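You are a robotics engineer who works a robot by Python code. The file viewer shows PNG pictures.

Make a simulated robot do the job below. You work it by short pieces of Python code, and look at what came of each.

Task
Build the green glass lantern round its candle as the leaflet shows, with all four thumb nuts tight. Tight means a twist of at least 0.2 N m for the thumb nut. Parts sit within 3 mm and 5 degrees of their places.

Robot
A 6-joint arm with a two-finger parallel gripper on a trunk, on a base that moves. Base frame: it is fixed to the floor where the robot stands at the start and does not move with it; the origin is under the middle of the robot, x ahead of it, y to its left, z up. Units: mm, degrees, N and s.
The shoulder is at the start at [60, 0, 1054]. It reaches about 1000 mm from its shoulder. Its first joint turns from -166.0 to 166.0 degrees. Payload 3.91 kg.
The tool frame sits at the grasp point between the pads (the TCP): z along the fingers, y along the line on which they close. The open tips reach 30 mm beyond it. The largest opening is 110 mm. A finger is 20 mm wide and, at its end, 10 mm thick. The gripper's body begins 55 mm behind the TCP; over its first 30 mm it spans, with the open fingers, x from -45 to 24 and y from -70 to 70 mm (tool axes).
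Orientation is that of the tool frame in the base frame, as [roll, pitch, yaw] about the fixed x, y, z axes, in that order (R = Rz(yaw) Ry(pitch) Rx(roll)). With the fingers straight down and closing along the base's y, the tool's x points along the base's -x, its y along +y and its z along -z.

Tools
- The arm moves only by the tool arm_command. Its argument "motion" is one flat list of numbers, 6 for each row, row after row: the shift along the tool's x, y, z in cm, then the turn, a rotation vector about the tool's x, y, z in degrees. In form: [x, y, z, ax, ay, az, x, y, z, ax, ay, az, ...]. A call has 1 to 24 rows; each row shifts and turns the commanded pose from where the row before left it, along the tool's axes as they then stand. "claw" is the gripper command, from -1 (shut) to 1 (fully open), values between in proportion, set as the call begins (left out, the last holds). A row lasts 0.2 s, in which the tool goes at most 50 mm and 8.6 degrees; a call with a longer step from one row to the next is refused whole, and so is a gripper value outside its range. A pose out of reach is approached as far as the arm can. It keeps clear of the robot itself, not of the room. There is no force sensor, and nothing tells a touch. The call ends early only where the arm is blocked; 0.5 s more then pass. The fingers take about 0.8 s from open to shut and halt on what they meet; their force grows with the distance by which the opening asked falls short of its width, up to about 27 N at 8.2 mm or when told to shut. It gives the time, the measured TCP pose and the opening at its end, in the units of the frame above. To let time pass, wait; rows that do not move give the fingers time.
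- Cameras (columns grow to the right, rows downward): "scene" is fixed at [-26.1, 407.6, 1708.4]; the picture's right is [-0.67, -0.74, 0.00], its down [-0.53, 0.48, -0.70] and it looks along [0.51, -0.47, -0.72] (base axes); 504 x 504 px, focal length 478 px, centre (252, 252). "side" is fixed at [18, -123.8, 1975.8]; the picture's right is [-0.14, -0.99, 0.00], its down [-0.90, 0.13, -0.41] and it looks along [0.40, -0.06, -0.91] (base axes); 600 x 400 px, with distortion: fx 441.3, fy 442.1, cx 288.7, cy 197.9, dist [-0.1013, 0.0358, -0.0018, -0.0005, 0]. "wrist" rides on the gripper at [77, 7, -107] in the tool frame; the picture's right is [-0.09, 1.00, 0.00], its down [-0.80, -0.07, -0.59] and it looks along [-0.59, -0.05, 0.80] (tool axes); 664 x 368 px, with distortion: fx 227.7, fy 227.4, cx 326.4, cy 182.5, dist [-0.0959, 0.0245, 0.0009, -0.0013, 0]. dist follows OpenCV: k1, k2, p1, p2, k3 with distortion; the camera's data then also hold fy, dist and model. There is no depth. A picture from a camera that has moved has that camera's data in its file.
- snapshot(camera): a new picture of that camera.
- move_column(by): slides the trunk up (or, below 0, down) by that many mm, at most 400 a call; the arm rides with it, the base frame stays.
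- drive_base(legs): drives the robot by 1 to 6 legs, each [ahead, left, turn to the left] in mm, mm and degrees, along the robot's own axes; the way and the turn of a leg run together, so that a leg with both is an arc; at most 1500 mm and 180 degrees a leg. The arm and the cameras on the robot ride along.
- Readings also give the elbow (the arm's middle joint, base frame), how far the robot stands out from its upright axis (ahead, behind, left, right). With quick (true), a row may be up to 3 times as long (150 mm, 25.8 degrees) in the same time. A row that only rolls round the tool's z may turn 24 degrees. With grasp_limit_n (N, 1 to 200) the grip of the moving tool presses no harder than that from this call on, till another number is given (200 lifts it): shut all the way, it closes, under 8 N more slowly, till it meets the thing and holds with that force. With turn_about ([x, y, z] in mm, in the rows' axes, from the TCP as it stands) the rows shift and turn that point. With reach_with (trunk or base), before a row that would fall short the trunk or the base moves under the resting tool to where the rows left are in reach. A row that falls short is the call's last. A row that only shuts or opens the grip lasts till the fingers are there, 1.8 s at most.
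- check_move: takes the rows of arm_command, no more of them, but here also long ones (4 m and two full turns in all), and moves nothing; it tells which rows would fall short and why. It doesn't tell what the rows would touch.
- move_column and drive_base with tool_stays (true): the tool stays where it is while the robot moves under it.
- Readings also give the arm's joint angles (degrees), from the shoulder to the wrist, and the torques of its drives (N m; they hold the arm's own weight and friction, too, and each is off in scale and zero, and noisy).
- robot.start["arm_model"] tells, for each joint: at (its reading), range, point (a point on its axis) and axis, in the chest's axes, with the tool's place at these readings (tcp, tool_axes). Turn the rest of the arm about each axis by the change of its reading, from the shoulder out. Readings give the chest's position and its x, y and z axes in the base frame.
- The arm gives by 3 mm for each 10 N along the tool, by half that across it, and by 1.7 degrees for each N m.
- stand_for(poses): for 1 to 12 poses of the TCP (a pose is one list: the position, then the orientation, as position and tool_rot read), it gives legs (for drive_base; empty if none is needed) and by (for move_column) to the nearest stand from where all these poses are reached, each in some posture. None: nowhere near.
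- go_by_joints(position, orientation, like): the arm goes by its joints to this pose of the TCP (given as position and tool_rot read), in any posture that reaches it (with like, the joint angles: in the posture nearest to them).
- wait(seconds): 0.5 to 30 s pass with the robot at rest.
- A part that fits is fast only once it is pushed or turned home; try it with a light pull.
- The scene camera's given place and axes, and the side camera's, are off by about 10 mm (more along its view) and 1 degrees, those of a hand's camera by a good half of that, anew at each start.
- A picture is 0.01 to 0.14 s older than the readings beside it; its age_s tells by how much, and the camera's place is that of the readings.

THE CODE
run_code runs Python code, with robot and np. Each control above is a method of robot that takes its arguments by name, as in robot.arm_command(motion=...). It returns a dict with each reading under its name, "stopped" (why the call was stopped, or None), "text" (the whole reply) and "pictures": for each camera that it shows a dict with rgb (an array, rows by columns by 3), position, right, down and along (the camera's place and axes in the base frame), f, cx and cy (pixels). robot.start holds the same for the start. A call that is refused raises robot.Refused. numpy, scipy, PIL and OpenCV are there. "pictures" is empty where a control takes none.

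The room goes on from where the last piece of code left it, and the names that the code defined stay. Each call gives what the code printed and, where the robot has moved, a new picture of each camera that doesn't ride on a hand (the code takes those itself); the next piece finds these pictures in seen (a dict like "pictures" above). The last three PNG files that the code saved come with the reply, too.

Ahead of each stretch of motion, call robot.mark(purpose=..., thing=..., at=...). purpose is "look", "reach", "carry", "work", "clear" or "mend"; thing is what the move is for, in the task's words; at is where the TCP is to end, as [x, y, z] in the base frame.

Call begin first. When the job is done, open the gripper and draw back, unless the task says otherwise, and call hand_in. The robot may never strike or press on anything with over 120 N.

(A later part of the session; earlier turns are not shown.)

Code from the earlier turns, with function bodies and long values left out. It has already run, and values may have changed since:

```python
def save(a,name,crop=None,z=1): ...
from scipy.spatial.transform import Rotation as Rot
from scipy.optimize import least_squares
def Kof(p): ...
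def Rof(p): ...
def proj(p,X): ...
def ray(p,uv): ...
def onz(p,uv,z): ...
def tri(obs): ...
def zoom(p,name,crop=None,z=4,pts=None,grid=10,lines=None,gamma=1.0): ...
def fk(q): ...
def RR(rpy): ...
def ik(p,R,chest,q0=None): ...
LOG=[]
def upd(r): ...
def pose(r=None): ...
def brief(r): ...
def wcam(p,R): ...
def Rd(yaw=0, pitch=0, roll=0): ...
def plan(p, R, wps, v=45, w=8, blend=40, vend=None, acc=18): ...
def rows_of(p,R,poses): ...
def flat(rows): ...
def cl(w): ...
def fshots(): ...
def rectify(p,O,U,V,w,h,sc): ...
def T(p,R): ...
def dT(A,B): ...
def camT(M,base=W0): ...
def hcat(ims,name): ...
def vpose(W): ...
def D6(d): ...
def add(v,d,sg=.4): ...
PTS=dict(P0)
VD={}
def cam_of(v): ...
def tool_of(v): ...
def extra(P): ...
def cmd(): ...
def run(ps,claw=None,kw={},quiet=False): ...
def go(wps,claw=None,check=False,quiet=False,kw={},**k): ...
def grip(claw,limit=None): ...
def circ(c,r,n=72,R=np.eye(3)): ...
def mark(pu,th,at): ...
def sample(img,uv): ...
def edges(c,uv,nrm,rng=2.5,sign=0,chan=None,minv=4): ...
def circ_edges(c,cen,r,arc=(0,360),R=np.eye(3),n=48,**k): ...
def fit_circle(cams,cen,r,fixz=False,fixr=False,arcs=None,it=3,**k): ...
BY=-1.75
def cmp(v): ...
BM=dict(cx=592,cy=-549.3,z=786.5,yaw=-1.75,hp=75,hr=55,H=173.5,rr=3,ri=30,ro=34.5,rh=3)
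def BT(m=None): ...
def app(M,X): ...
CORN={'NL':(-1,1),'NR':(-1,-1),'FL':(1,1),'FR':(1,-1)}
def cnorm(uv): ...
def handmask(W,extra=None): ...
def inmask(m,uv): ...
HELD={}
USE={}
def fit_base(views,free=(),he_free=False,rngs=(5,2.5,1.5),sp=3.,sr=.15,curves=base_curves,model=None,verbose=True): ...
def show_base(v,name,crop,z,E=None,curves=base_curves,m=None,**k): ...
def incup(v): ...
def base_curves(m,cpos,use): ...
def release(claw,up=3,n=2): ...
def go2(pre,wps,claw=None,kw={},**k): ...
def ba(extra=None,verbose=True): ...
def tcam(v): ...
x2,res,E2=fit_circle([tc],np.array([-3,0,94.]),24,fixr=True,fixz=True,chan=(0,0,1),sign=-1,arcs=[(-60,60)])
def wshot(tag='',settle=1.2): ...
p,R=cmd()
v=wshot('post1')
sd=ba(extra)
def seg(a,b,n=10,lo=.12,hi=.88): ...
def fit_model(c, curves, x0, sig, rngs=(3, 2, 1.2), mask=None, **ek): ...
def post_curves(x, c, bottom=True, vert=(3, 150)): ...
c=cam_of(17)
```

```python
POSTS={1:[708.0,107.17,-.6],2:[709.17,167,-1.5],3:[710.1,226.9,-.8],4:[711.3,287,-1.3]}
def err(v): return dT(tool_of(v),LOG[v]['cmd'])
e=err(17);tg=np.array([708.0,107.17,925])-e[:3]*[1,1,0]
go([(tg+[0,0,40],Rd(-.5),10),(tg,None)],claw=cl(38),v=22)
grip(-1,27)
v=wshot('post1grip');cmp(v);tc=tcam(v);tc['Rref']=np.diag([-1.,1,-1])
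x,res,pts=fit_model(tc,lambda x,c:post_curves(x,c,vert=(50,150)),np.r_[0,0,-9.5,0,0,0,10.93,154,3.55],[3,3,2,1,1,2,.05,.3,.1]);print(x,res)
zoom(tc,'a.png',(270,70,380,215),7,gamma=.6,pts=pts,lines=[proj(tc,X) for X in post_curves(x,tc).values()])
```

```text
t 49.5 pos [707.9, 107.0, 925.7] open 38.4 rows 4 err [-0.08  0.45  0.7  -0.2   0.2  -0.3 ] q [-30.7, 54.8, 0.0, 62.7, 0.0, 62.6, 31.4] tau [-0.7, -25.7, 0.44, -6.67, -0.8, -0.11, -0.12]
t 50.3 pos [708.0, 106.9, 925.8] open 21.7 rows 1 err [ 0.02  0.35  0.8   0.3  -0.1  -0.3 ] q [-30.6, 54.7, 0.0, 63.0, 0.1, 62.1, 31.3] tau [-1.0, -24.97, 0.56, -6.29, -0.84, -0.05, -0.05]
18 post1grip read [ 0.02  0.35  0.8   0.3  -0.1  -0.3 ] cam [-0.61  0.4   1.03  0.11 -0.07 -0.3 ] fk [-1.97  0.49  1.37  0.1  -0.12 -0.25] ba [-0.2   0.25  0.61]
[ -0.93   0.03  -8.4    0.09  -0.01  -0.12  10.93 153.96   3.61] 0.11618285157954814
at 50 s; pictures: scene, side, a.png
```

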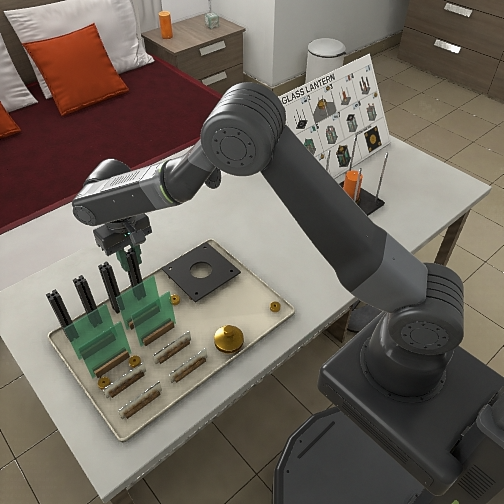

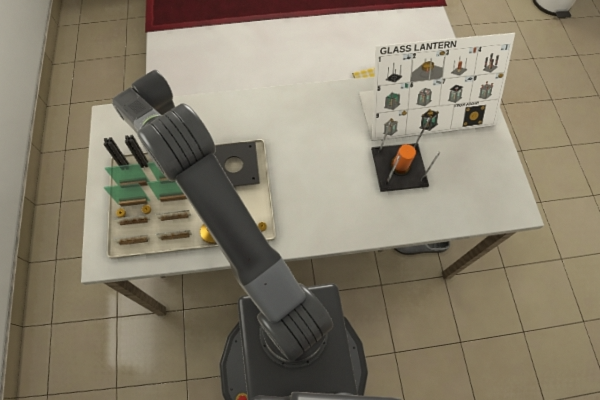

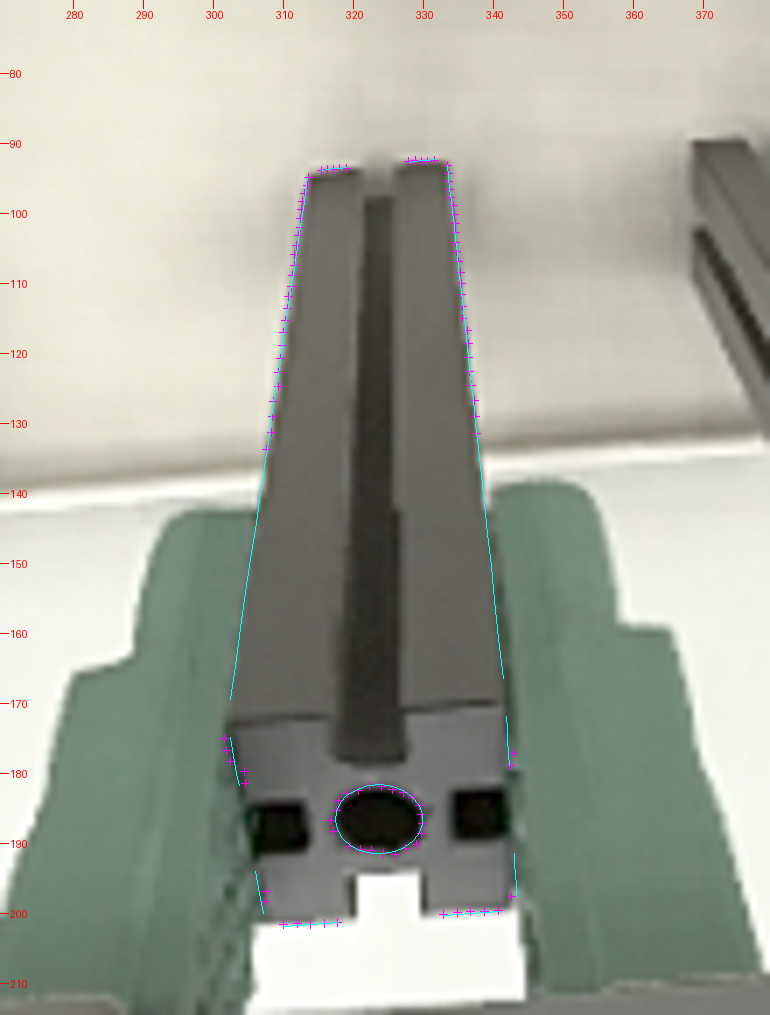

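```python
def rod(k,z=None):
    sx,sy=CORN[k];return app(BT(),[sx*55,sy*55,BM['H'] if z is None else z])[0]
def boxpts(x0,x1,y0,y1,z0,z1): return np.array([[x,y,z] for x in (x0,x1) for y in (y0,y1) for z in (z0,z1)],float)
XP=x.copy()
tp=rod('FR');print(tp)
hov=tp+[-.9,0,146+12]
mark('carry','first corner post',hov-[0,0,185])
p,R=cmd()
wps=[(p+[0,0,75],None,45),([670,-330,1135],Rd(BY+.3),150),(hov+[0,0,17],None,14),(hov,None)]
go(wps,check=True)
go(wps)
NOCUP=USE[12]
def post_meas(v,x0=None):
    tc=tcam(v);tc['Rref']=np.diag([-1.,1,-1])
    x,res,pts=fit_model(tc,lambda x,c:post_curves(x,c,vert=(50,150)),XP if x0 is None else x0,[1,.5,1,1,.5,1,.02,.1,.1],rngs=(1.5,1,1))
    Mx=T(x[:3],Rot.from_rotvec(np.radians(x[3:6])).as_matrix()@tc['Rref'])
    return x,res,Mx,pts
v=wshot('post1hover');HELD[v]=[boxpts(-13,11,-12,12,-10,147)];USE[v]=NOCUP
m,E=fit_base([v],curves=base_curves);cmp(v)
x,res,Mx,pts=post_meas(v);print(x,res)
Mw=tool_of(v)@Mx;b=app(Mw,[0,0,-x[7]])[0];print('foot-rod',b-tp,'top-rod',Mw[:3,3]-tp,'rot',Rot.from_matrix(Mw[:3,:3]).as_euler('xyz',degrees=True))
show_base(v,'a.png',(250,0,470,215),5.5,E,gamma=.7,curves=base_curves)
zoom(LOG[v],'b.png',(290,70,360,130),14,gamma=.6,pts=pts)
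```

```text
[ 645.29 -605.95  960.41]
21 rows: every row is in reach
t 55.6 pos [643.8, -604.5, 1118.9] open 21.7 rows 21 err [-0.59  1.45  0.49  0.1   0.2   0.05] q [36.3, 52.1, 0.0, 35.1, 0.0, 93.0, -35.1] tau [-0.53, -27.26, 0.6, -8.72, -1.03, -0.07, -0.09]
{} he [ 1.12  0.88 -5.33 -0.5   0.15  0.  ] n 191 med 0.09798005880866807
19 VD [-0.33 -0.48 -0.42 -0.03  0.01 -0.04] true-cmd [-0.47  0.38  0.7   0.13  0.24  0.12]
19 post1hover read [-0.59  1.45  0.49  0.1   0.2   0.05] cam [-1.75  1.16  0.36  0.09  0.27  0.11] fk [-2.11  5.26  2.63  0.04  0.17  0.25] ba [-0.47  0.38  0.7 ]
[ -1.85   0.26  -7.26   0.18   0.2   -0.22  10.93 153.96   3.65] 0.11075676459497677
foot-rod [-0.69  0.46 12.  ] top-rod [  0.52   0.59 165.95] rot [-0.06  0.45 -1.11]
at 56 s; pictures: scene, side, a.png, b.png
```

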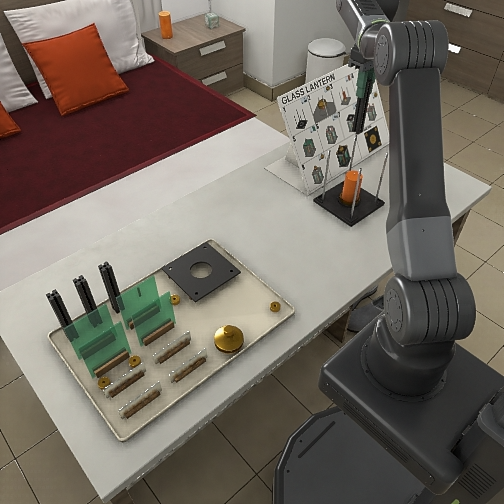

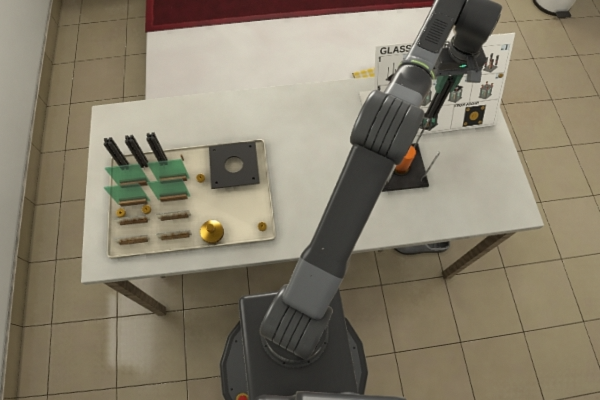

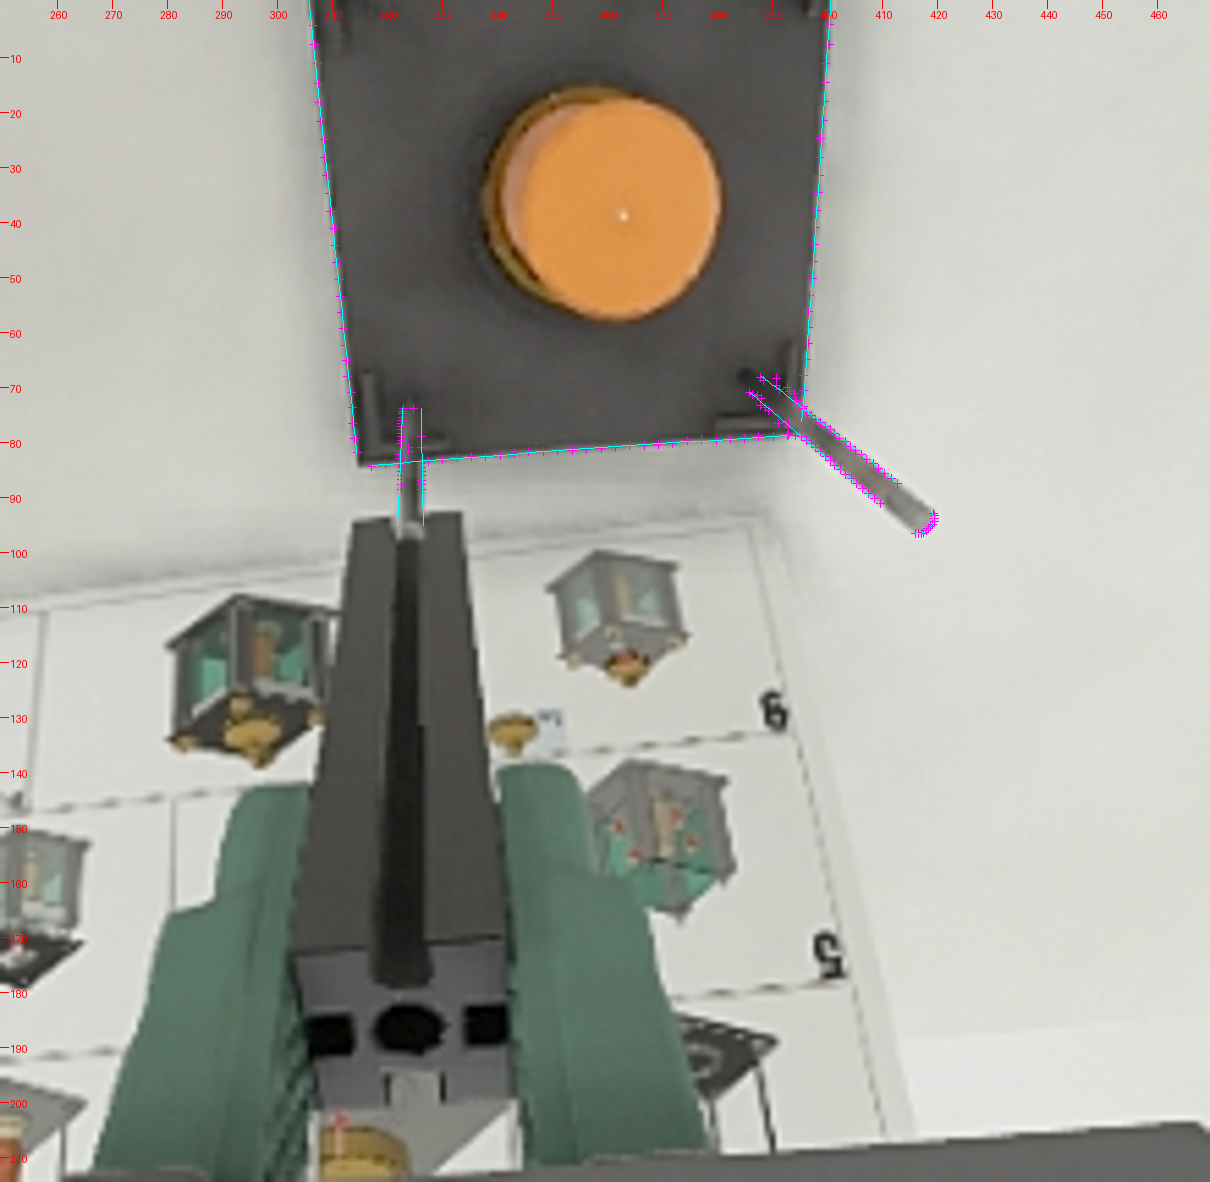

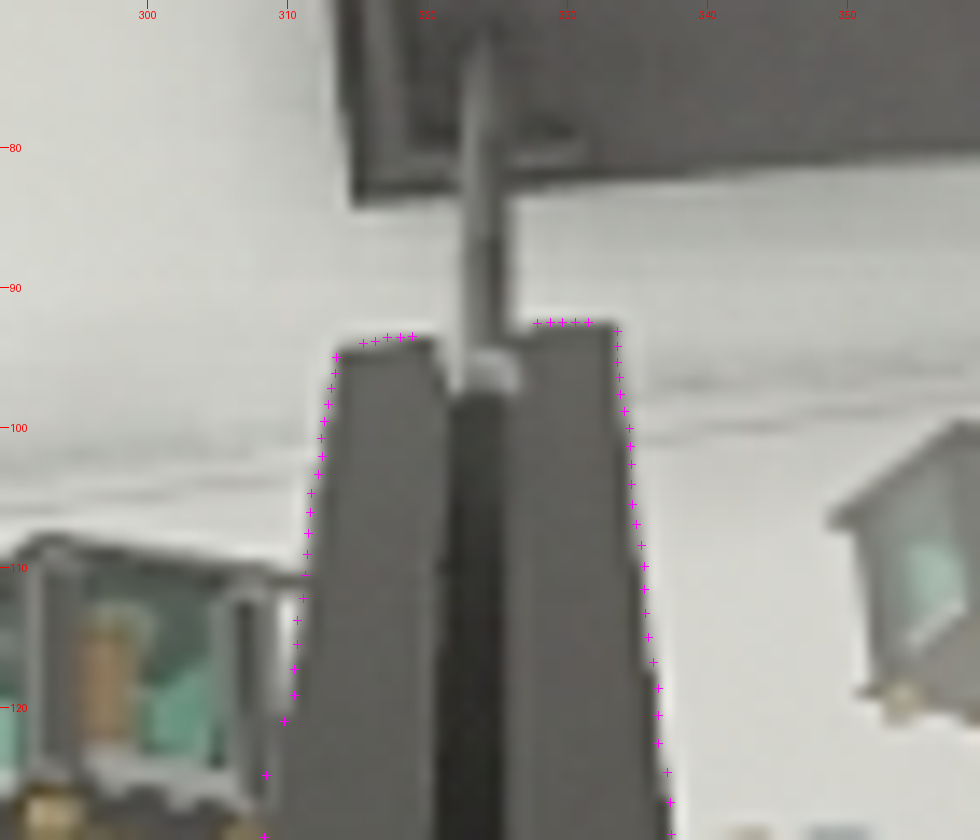

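```python
def corrected(v,pt_tool,target,drot=(0,0,0)):
    # commanded pose that brings a tool point to target, with a small world rotation, given the true pose in view v
    Tt=tool_of(v);Cm=LOG[v]['cmd'];dR=Rot.from_rotvec(np.radians(drot)).as_matrix()
    Rt=dR@Tt[:3,:3];pt=np.array(target)-Rt@np.array(pt_tool,float)
    return Cm[:3,3]+(pt-Tt[:3,3]),dR@Cm[:3,:3]
foot=np.array([-1.15,-.05,146.3])
p,R=corrected(v,foot,tp+[0,0,4],(0,-.25,-.5));print(p-cmd()[0])
go([(p,R,2),(p+[0,0,-10],None)],v=6)
v=wshot('post1in');HELD[v]=HELD[19];USE[v]=NOCUP;VD[v]=VD[19].copy()
m,E=fit_base([v],curves=base_curves);print('foot-rod',app(tool_of(v),foot)[0]-tp)
zoom(LOG[v],'b.png',(290,60,360,215),6,gamma=.6)
```

```text
[ 0.2  -0.63 -8.4 ]
t 56.8 pos [641.8, -606.6, 1100.8] open 21.7 rows 4 err [-2.79 -0.01  0.79 -0.01  0.05  0.05] q [36.5, 52.4, 0.0, 37.4, 0.1, 89.9, -34.8] tau [-0.74, -27.4, 0.48, -8.16, -1.3, -0.21, -0.03]
{} he [ 1.12  0.88 -5.33 -0.5   0.15  0.  ] n 179 med 0.09153929907611551
20 VD [-0.57 -0.4  -1.24 -0.02  0.   -0.07] true-cmd [-0.86 -0.34  1.08  0.04  0.08  0.17]
foot-rod [ 0.02 -0.97 -5.61]
at 57 s; pictures: scene, side, b.png
```

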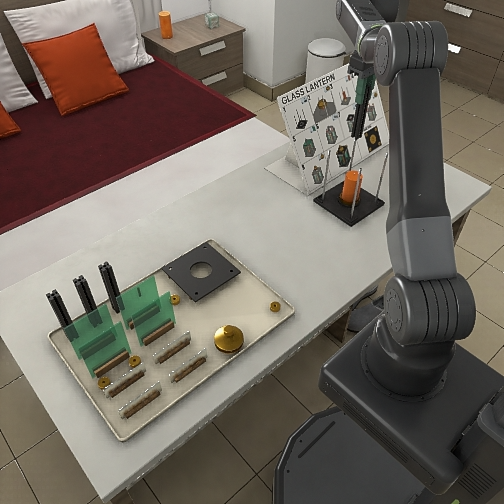

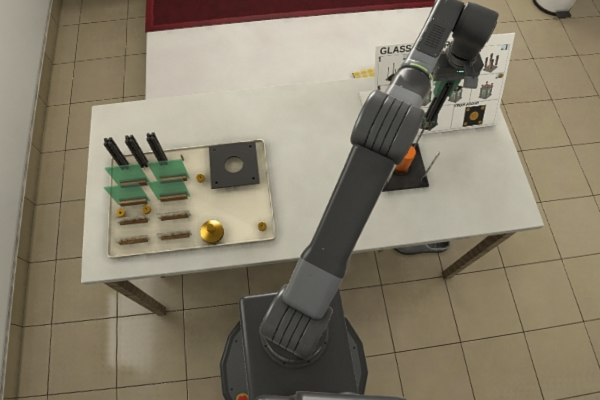

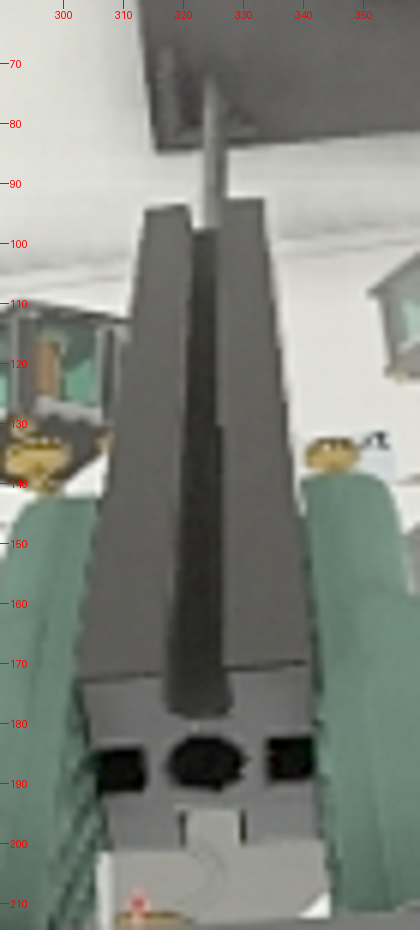

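```python
p,R=corrected(v,foot,tp+[0,0,-30],(0,0,-.2))
pe=p+[0,0,(BM['z']-1)-(tp[2]-30)]
go([(p,R,15),(pe,None)],v=25,vend=(6,12))
v=wshot('post1down');HELD[v]=HELD[19];USE[v]=NOCUP;VD[v]=VD[20].copy()
m,E=fit_base([v],curves=base_curves);print('foot-rodfoot',app(tool_of(v),foot)[0]-rod('FR',0));cmp(v)
show_base(v,'a.png',(240,0,480,215),5.5,E,gamma=.6,curves=base_curves)
```

```text
t 59.1 pos [643.2, -606.5, 933.6] open 21.7 rows 10 err [-1.37 -0.89  1.7   0.    0.25 -0.15] q [36.4, 60.3, 0.0, 49.8, 0.1, 69.7, -34.2] tau [-2.42, -25.21, 0.42, -5.41, -0.39, 0.14, -0.04]
{} he [ 1.12  0.88 -5.33 -0.5   0.15  0.  ] n 145 med 0.0942933874890717
21 VD [-0.33 -0.14  0.59 -0.04 -0.09 -0.05] true-cmd [-0.6   0.06  0.57  0.03  0.11 -0.1 ]
foot-rodfoot [ 0.18  0.39 -1.52]
21 post1down read [-1.37 -0.89  1.7   0.    0.25 -0.15] cam [-1.39  1.53  1.78  0.    0.15 -0.17] fk [-2.57  3.8   3.61 -0.12  0.04 -0.09] ba [-0.6   0.06  0.57]
at 59 s; pictures: scene, side, a.png
```

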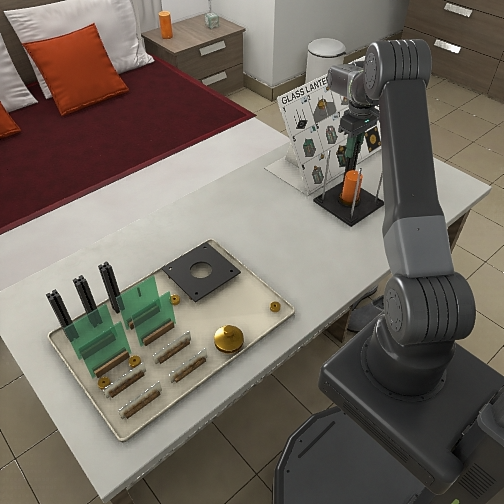

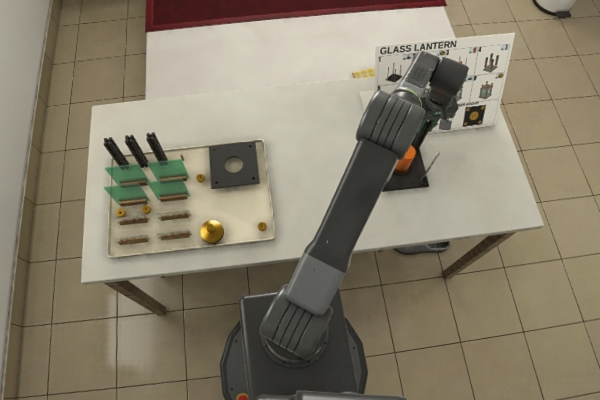

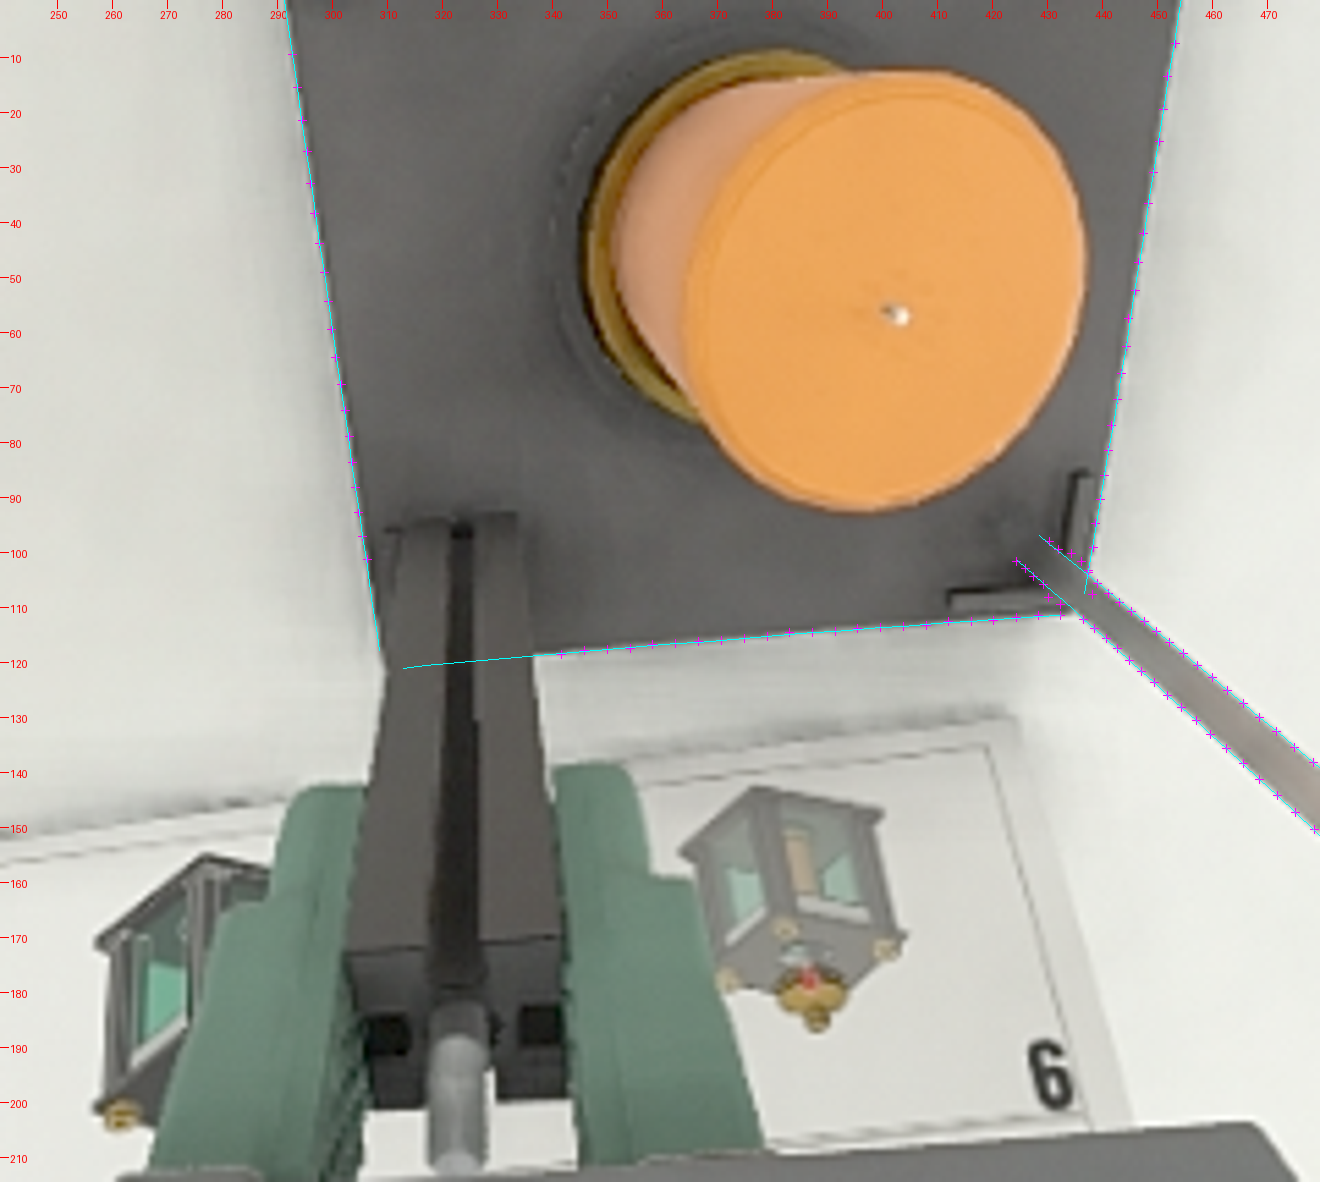

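```python
def post_fetch(i,prevname):
    p,R=cmd();P=POSTS[i];nm=['','first','second','third','fourth'][i]+' corner post'
    mark('clear',prevname,[p[0],p[1],1015])
    pre=[(p+[0,0,1.],R)]*2
    hv=np.array([P[0],P[1]-.7,985])
    ps=pre+plan(*pre[-1],[([p[0],p[1],1030],None,30),([hv[0]-10,hv[1]-40,1030],Rd(P[2]+.2),45),(hv,None)])
    k=next(j for j,(q,_) in enumerate(ps) if q[2]>1015)
    if len(ps)<=24:
        mark('reach',nm,[P[0],P[1],925]);run(ps,cl(38))
    else:
        go2(pre,[([p[0],p[1],1005],None)],claw=cl(38))
        mark('reach',nm,[P[0],P[1],925])
        go([([p[0]+5,p[1]+100,1030],None,80),([hv[0]-10,hv[1]-40,1030],Rd(P[2]+.2),45),(hv,None)])
    v=wshot('post%d'%i);c=cam_of(v)
    x,res,pts=fit_model(c,post_curves,np.r_[P[:2],934.5,0,0,P[2],10.93,153.5,3.55],[3,3,.5,.1,.1,3,.05,.5,.1],rngs=(4,2,1.2));print(nm,x,res,'tool',tool_of(v)[:3,3])
    zoom(c,'a.png',(270,60,380,170),8,gamma=.6,pts=pts)
    return v,x
v,x=post_fetch(2,'first corner post')
```

```text
t 65.4 pos [711.8, 167.0, 986.6] open 37.8 rows 24 err [ 2.63  0.7   1.6   0.1   0.2  -0.1 ] q [-35.0, 54.1, 0.0, 52.9, 0.2, 72.8, 36.2] tau [-0.85, -25.4, 0.63, -7.5, -0.82, 0.03, -0.11]
second corner post [710.46 167.45 934.35  -0.05  -0.06  -1.11  10.93 153.34   3.56] 0.09860388250643094 tool [711.62 167.2  986.38]
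at 65 s; pictures: scene, side, a.png
```

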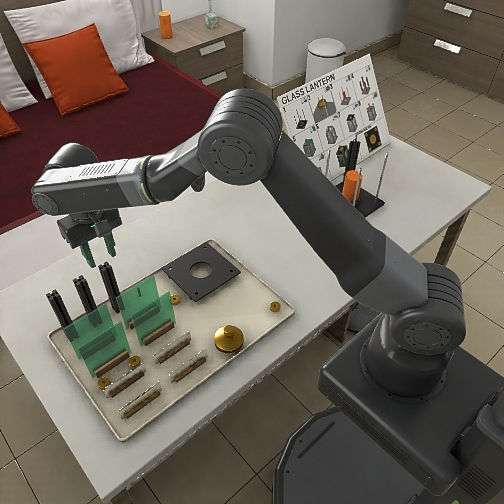

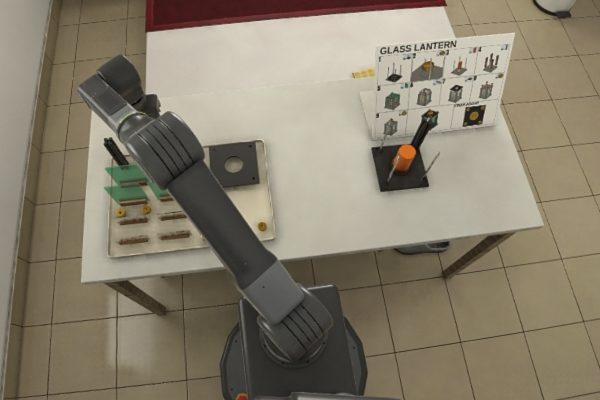

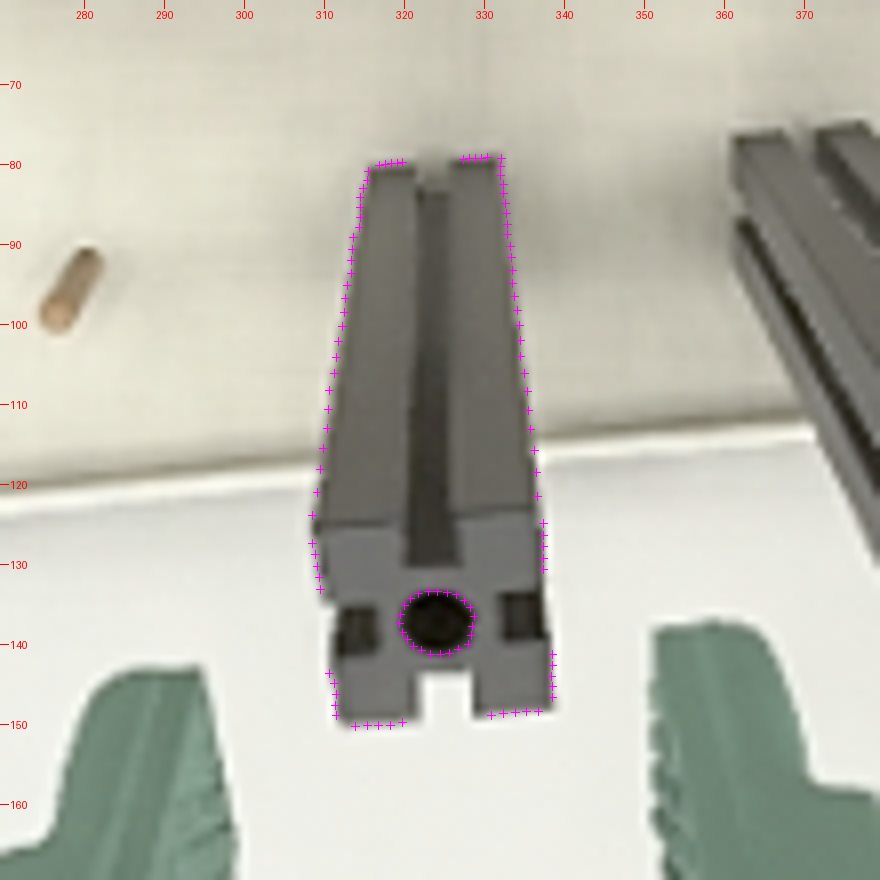

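```python
def post_take(i,v,x,k):
    global XP,foot,tp
    nm=['','first','second','third','fourth'][i]+' corner post'
    e=err(v);tg=np.array([x[0],x[1],925.3])-e[:3]*[1,1,0];Rg=Rd(x[5]-e[5])
    go([(tg+[0,0,40],Rg,10),(tg,None)],v=22,quiet=True)
    r=grip(-1,27)
    v=wshot('postgrip');tc=tcam(v);tc['Rref']=np.diag([-1.,1,-1]);tz=tool_of(v)[2,3]
    XP,res,pts=fit_model(tc,lambda x,c:post_curves(x,c,vert=(50,150)),np.r_[0,0,tz-934.3,0,0,0,10.93,154,3.55],[3,1,.5,.5,1,1,.02,.1,.1]);print('in hand',XP,res)
    if not 20<r['opening']<23.5: print('BAD GRIP');return
    tp=rod(k);hov=tp+[0,0,146+11]
    mark('carry',nm,[tp[0],tp[1],933])
    p,R=cmd()
    go([(p+[0,0,100],None,45),([(p[0]+tp[0])/2-10,-300,1135],Rd(BY),150),(hov+[0,0,18],None,14),(hov,None)])
    return post_look(k)
def post_look(k):
    global foot
    v=wshot('posthover');HELD[v]=[boxpts(-13,13,-12,12,-10,147)]
    USE[v]=[u for u in NOCUP if not(u[0]=='r' and u[1:3] in DONE)]
    m,E=fit_base([v],curves=base_curves)
    tc=tcam(v);tc['Rref']=np.diag([-1.,1,-1])
    x,res,pts=fit_model(tc,lambda x,c:post_curves(x,c,vert=(50,150)),XP,[1,.5,.2,1,.5,1,.02,.1,.1],rngs=(1.5,1,1))
    Mx=T(x[:3],Rot.from_rotvec(np.radians(x[3:6])).as_matrix()@tc['Rref']);foot=app(Mx,[0,0,-x[7]])[0]
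    Mw=tool_of(v)@Mx;rot=Rot.from_matrix(Mw[:3,:3]).as_euler('xyz',degrees=True)
    print('hand',x,res,'foot',foot);print('foot-rod',app(tool_of(v),foot)[0]-tp,'rot',rot)
    show_base(v,'a.png',(200,0,470,215),5,E,gamma=.7,curves=base_curves)
    zoom(LOG[v],'b.png',(290,70,360,130),12,gamma=.6,pts=pts)
    return v,rot
DONE=['FR']
v,rot=post_take(2,v,x,'FL')
```

```text
t 67.4 pos [707.8, 168.3, 924.7] open 21.9 rows 1 err [-0.21  1.75 -0.6   0.01  0.3  -0.38] q [-35.3, 58.1, 0.0, 55.9, 0.1, 66.0, 36.5] tau [-1.14, -26.14, 0.58, -6.91, -0.7, -0.12, -0.08]
in hand [ -1.33   0.21  -9.54   0.23  -0.44  -0.63  10.93 153.99   3.62] 0.11266808681415222
t 72.4 pos [648.9, -493.8, 1118.1] open 21.9 rows 20 err [ 0.25  2.21  0.69  0.09 -0.2  -0.05] q [27.7, 42.2, 0.0, 53.0, 0.1, 84.6, -26.0] tau [-0.76, -23.66, 0.53, -8.18, -1.06, -0.1, -0.06]
{} he [ 1.12  0.88 -5.33 -0.5   0.15  0.  ] n 150 med 0.1313261067889343
24 VD [-0.39 -1.38 -0.82 -0.06 -0.05 -0.02] true-cmd [ 0.41  1.26  0.84  0.1  -0.22 -0.05]
hand [ -1.4    0.21  -9.53   0.25  -0.45  -0.31  10.93 153.99   3.68] 0.12696369383223202 foot [ -2.6   -0.45 144.46]
foot-rod [ 3.56  0.98 13.39] rot [-0.14 -0.67 -1.5 ]
at 72 s; pictures: scene, side, a.png, b.png
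```

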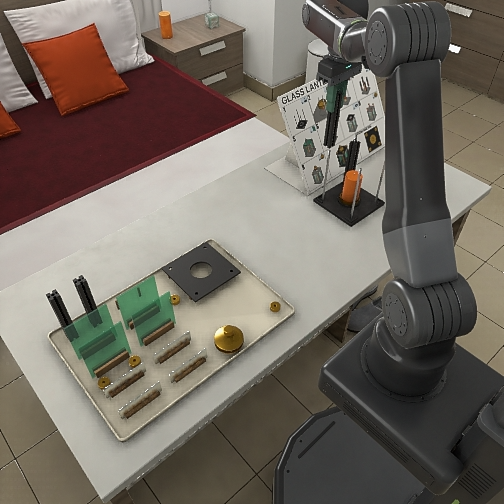

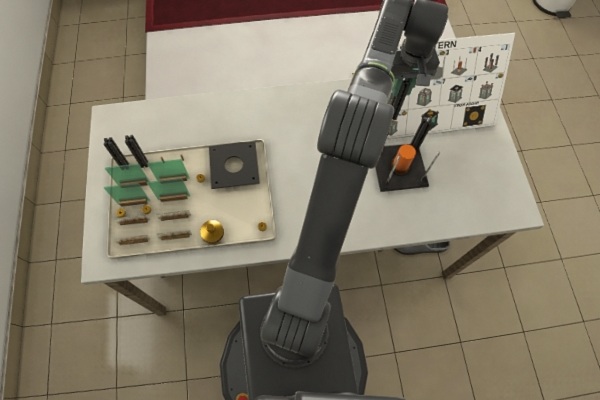

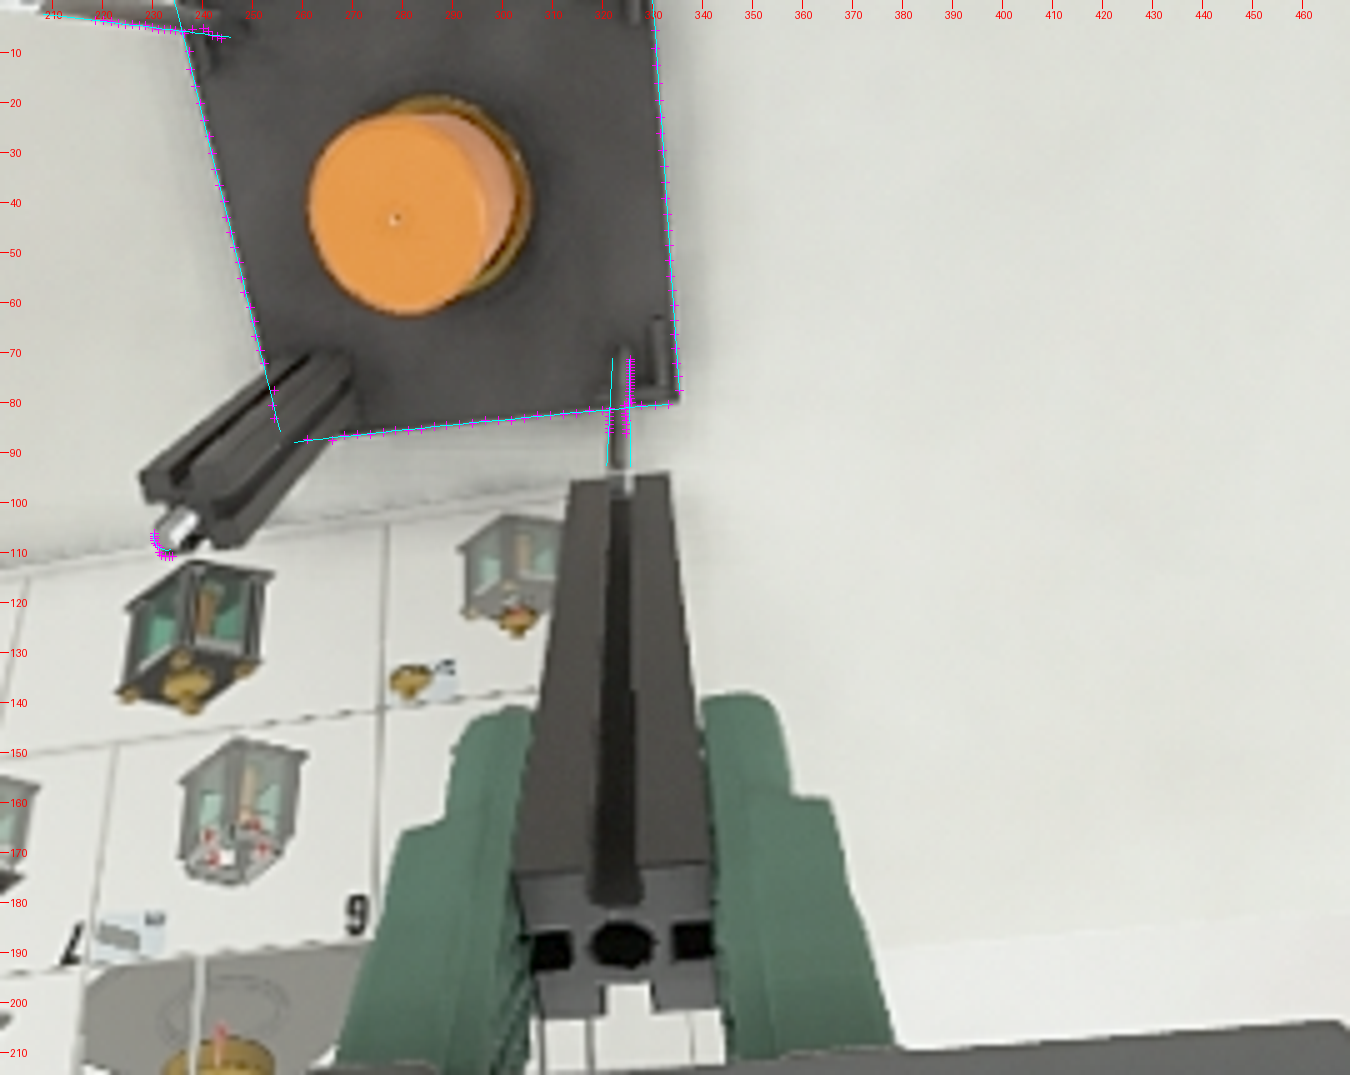

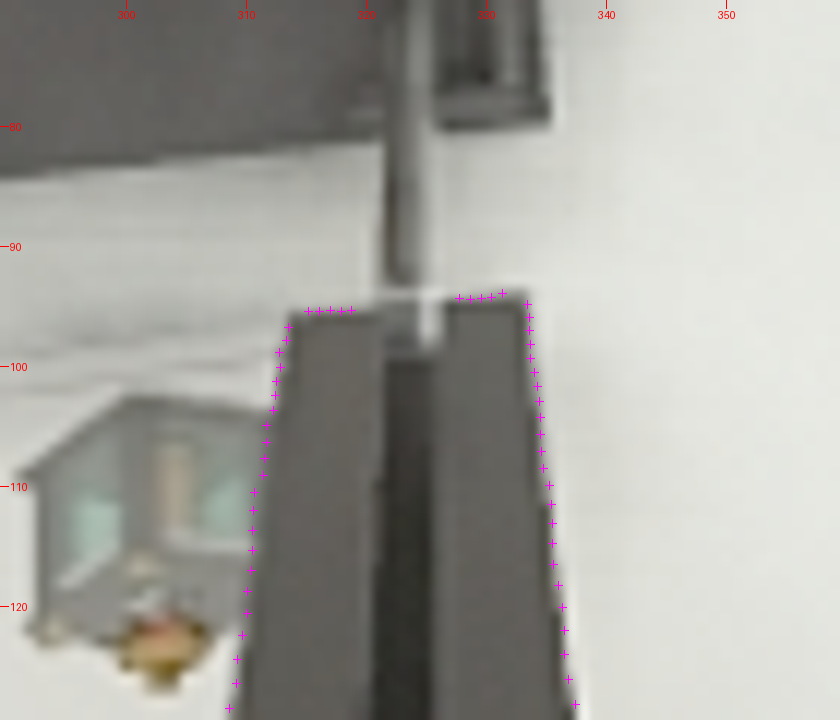

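```python
def resid(v,E,curves=None,m=None):
    c=cam_of(v);cu=(curves or base_curves)(m or BM,c['position'],None)
    return {k:(int(ok.sum()),round(float(np.median(((proj(c,cu[k])-e)*n).sum(1)[ok])),2)) for k,(e,n,ok) in E[v].items()}
m,E=fit_base([v],curves=base_curves,rngs=(2,1.5,1.2));print(resid(v,E))
hcat([show_base(v,None,(215,85,265,125),14,E,curves=base_curves),zoom(LOG[v],None,(215,85,265,125),14)],'a.png')
show_base(v,'b.png',(180,0,345,100),8,E,curves=base_curves,gamma=.7)
print('foot-rod',app(tool_of(v),foot)[0]-tp)
```

```text
{} he [ 1.12  0.88 -5.33 -0.5   0.15  0.  ] n 146 med 0.12395975693329653
24 VD [-0.6  -1.32 -0.98 -0.05 -0.01 -0.02] true-cmd [ 0.63  1.32  1.    0.09 -0.18 -0.05]
{'eF': (27, 0.01), 'eL': (24, 0.09), 'eR': (25, -0.07), 'rNR+': (20, 0.05), 'rFL+': (22, -0.11), 'rFL-': (8, -0.12), 'tFR': (8, -0.0)}
foot-rod [ 3.68  1.02 13.55]
at 72 s; pictures: a.png, b.png
```

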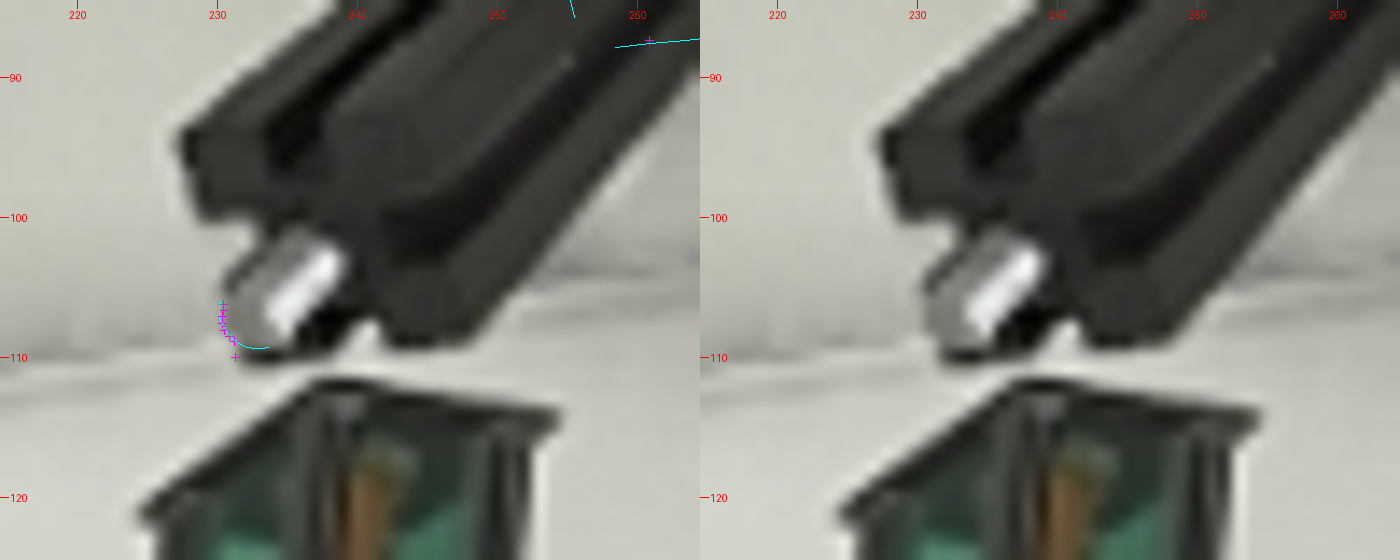

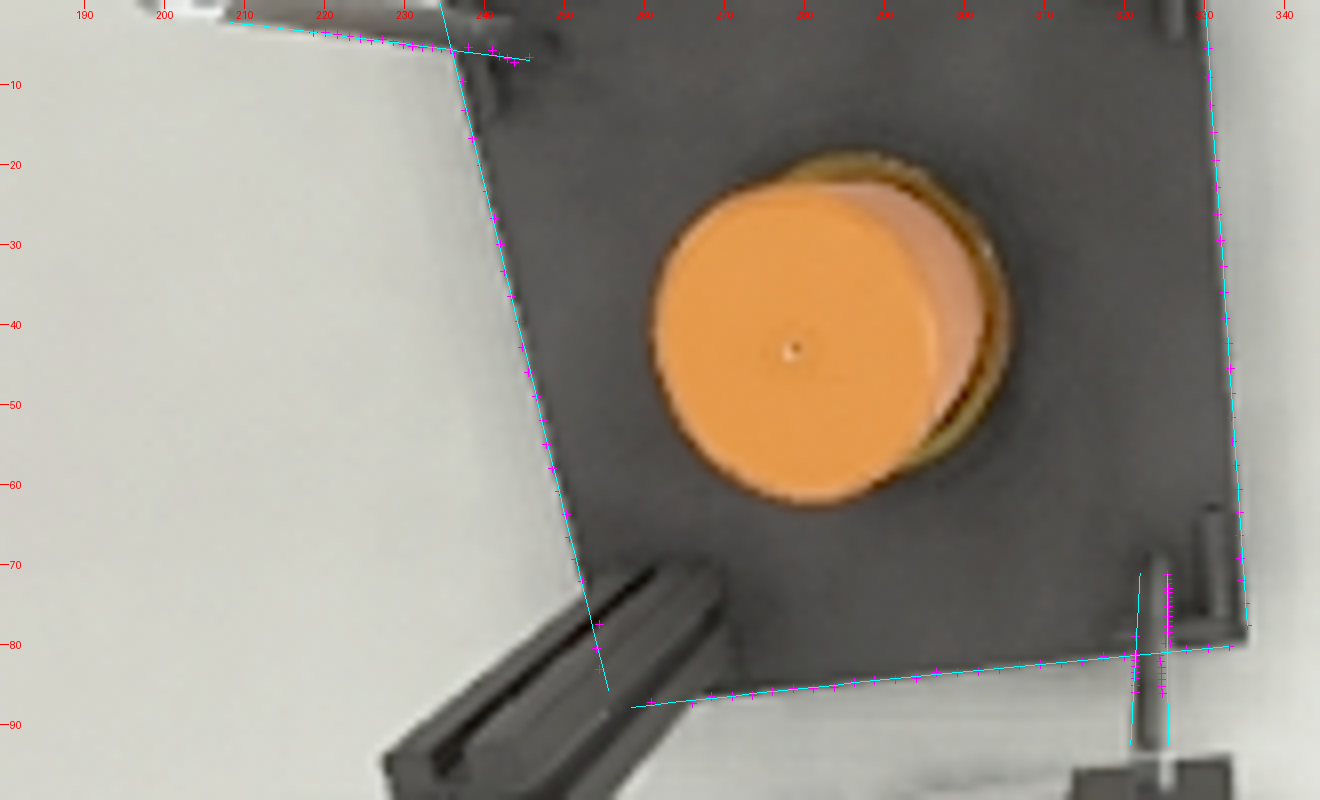

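```python
p,R=corrected(v,foot,tp+[0,0,4],(-rot[0],-rot[1],BY-rot[2]));print(p-cmd()[0])
go([(p,R)],v=6)
v,rot=post_look('FL')
```

```text
[-1.99 -1.37 -9.53]
t 73.1 pos [646.2, -495.0, 1109.2] open 21.9 rows 2 err [-0.46  2.38  1.32 -0.03 -0.07 -0.3 ] q [27.8, 42.6, 0.0, 53.9, -0.2, 84.0, -25.6] tau [-0.6, -24.18, 0.46, -8.25, -0.98, -0.08, -0.12]
{} he [ 1.12  0.88 -5.33 -0.5   0.15  0.  ] n 168 med 0.14583518207386675
25 VD [-0.55 -0.71 -1.21 -0.03 -0.06 -0.07] true-cmd [ 0.15  1.93  1.5   0.01 -0.11 -0.27]
hand [ -1.44   0.36  -9.49   0.35  -0.45  -0.04  10.93 153.99   3.67] 0.1084169560679361 foot [ -2.65  -0.57 144.5 ]
foot-rod [-0.63  0.27  4.46] rot [-0.22  0.12 -2.24]
at 73 s; pictures: scene, side, a.png, b.png
```

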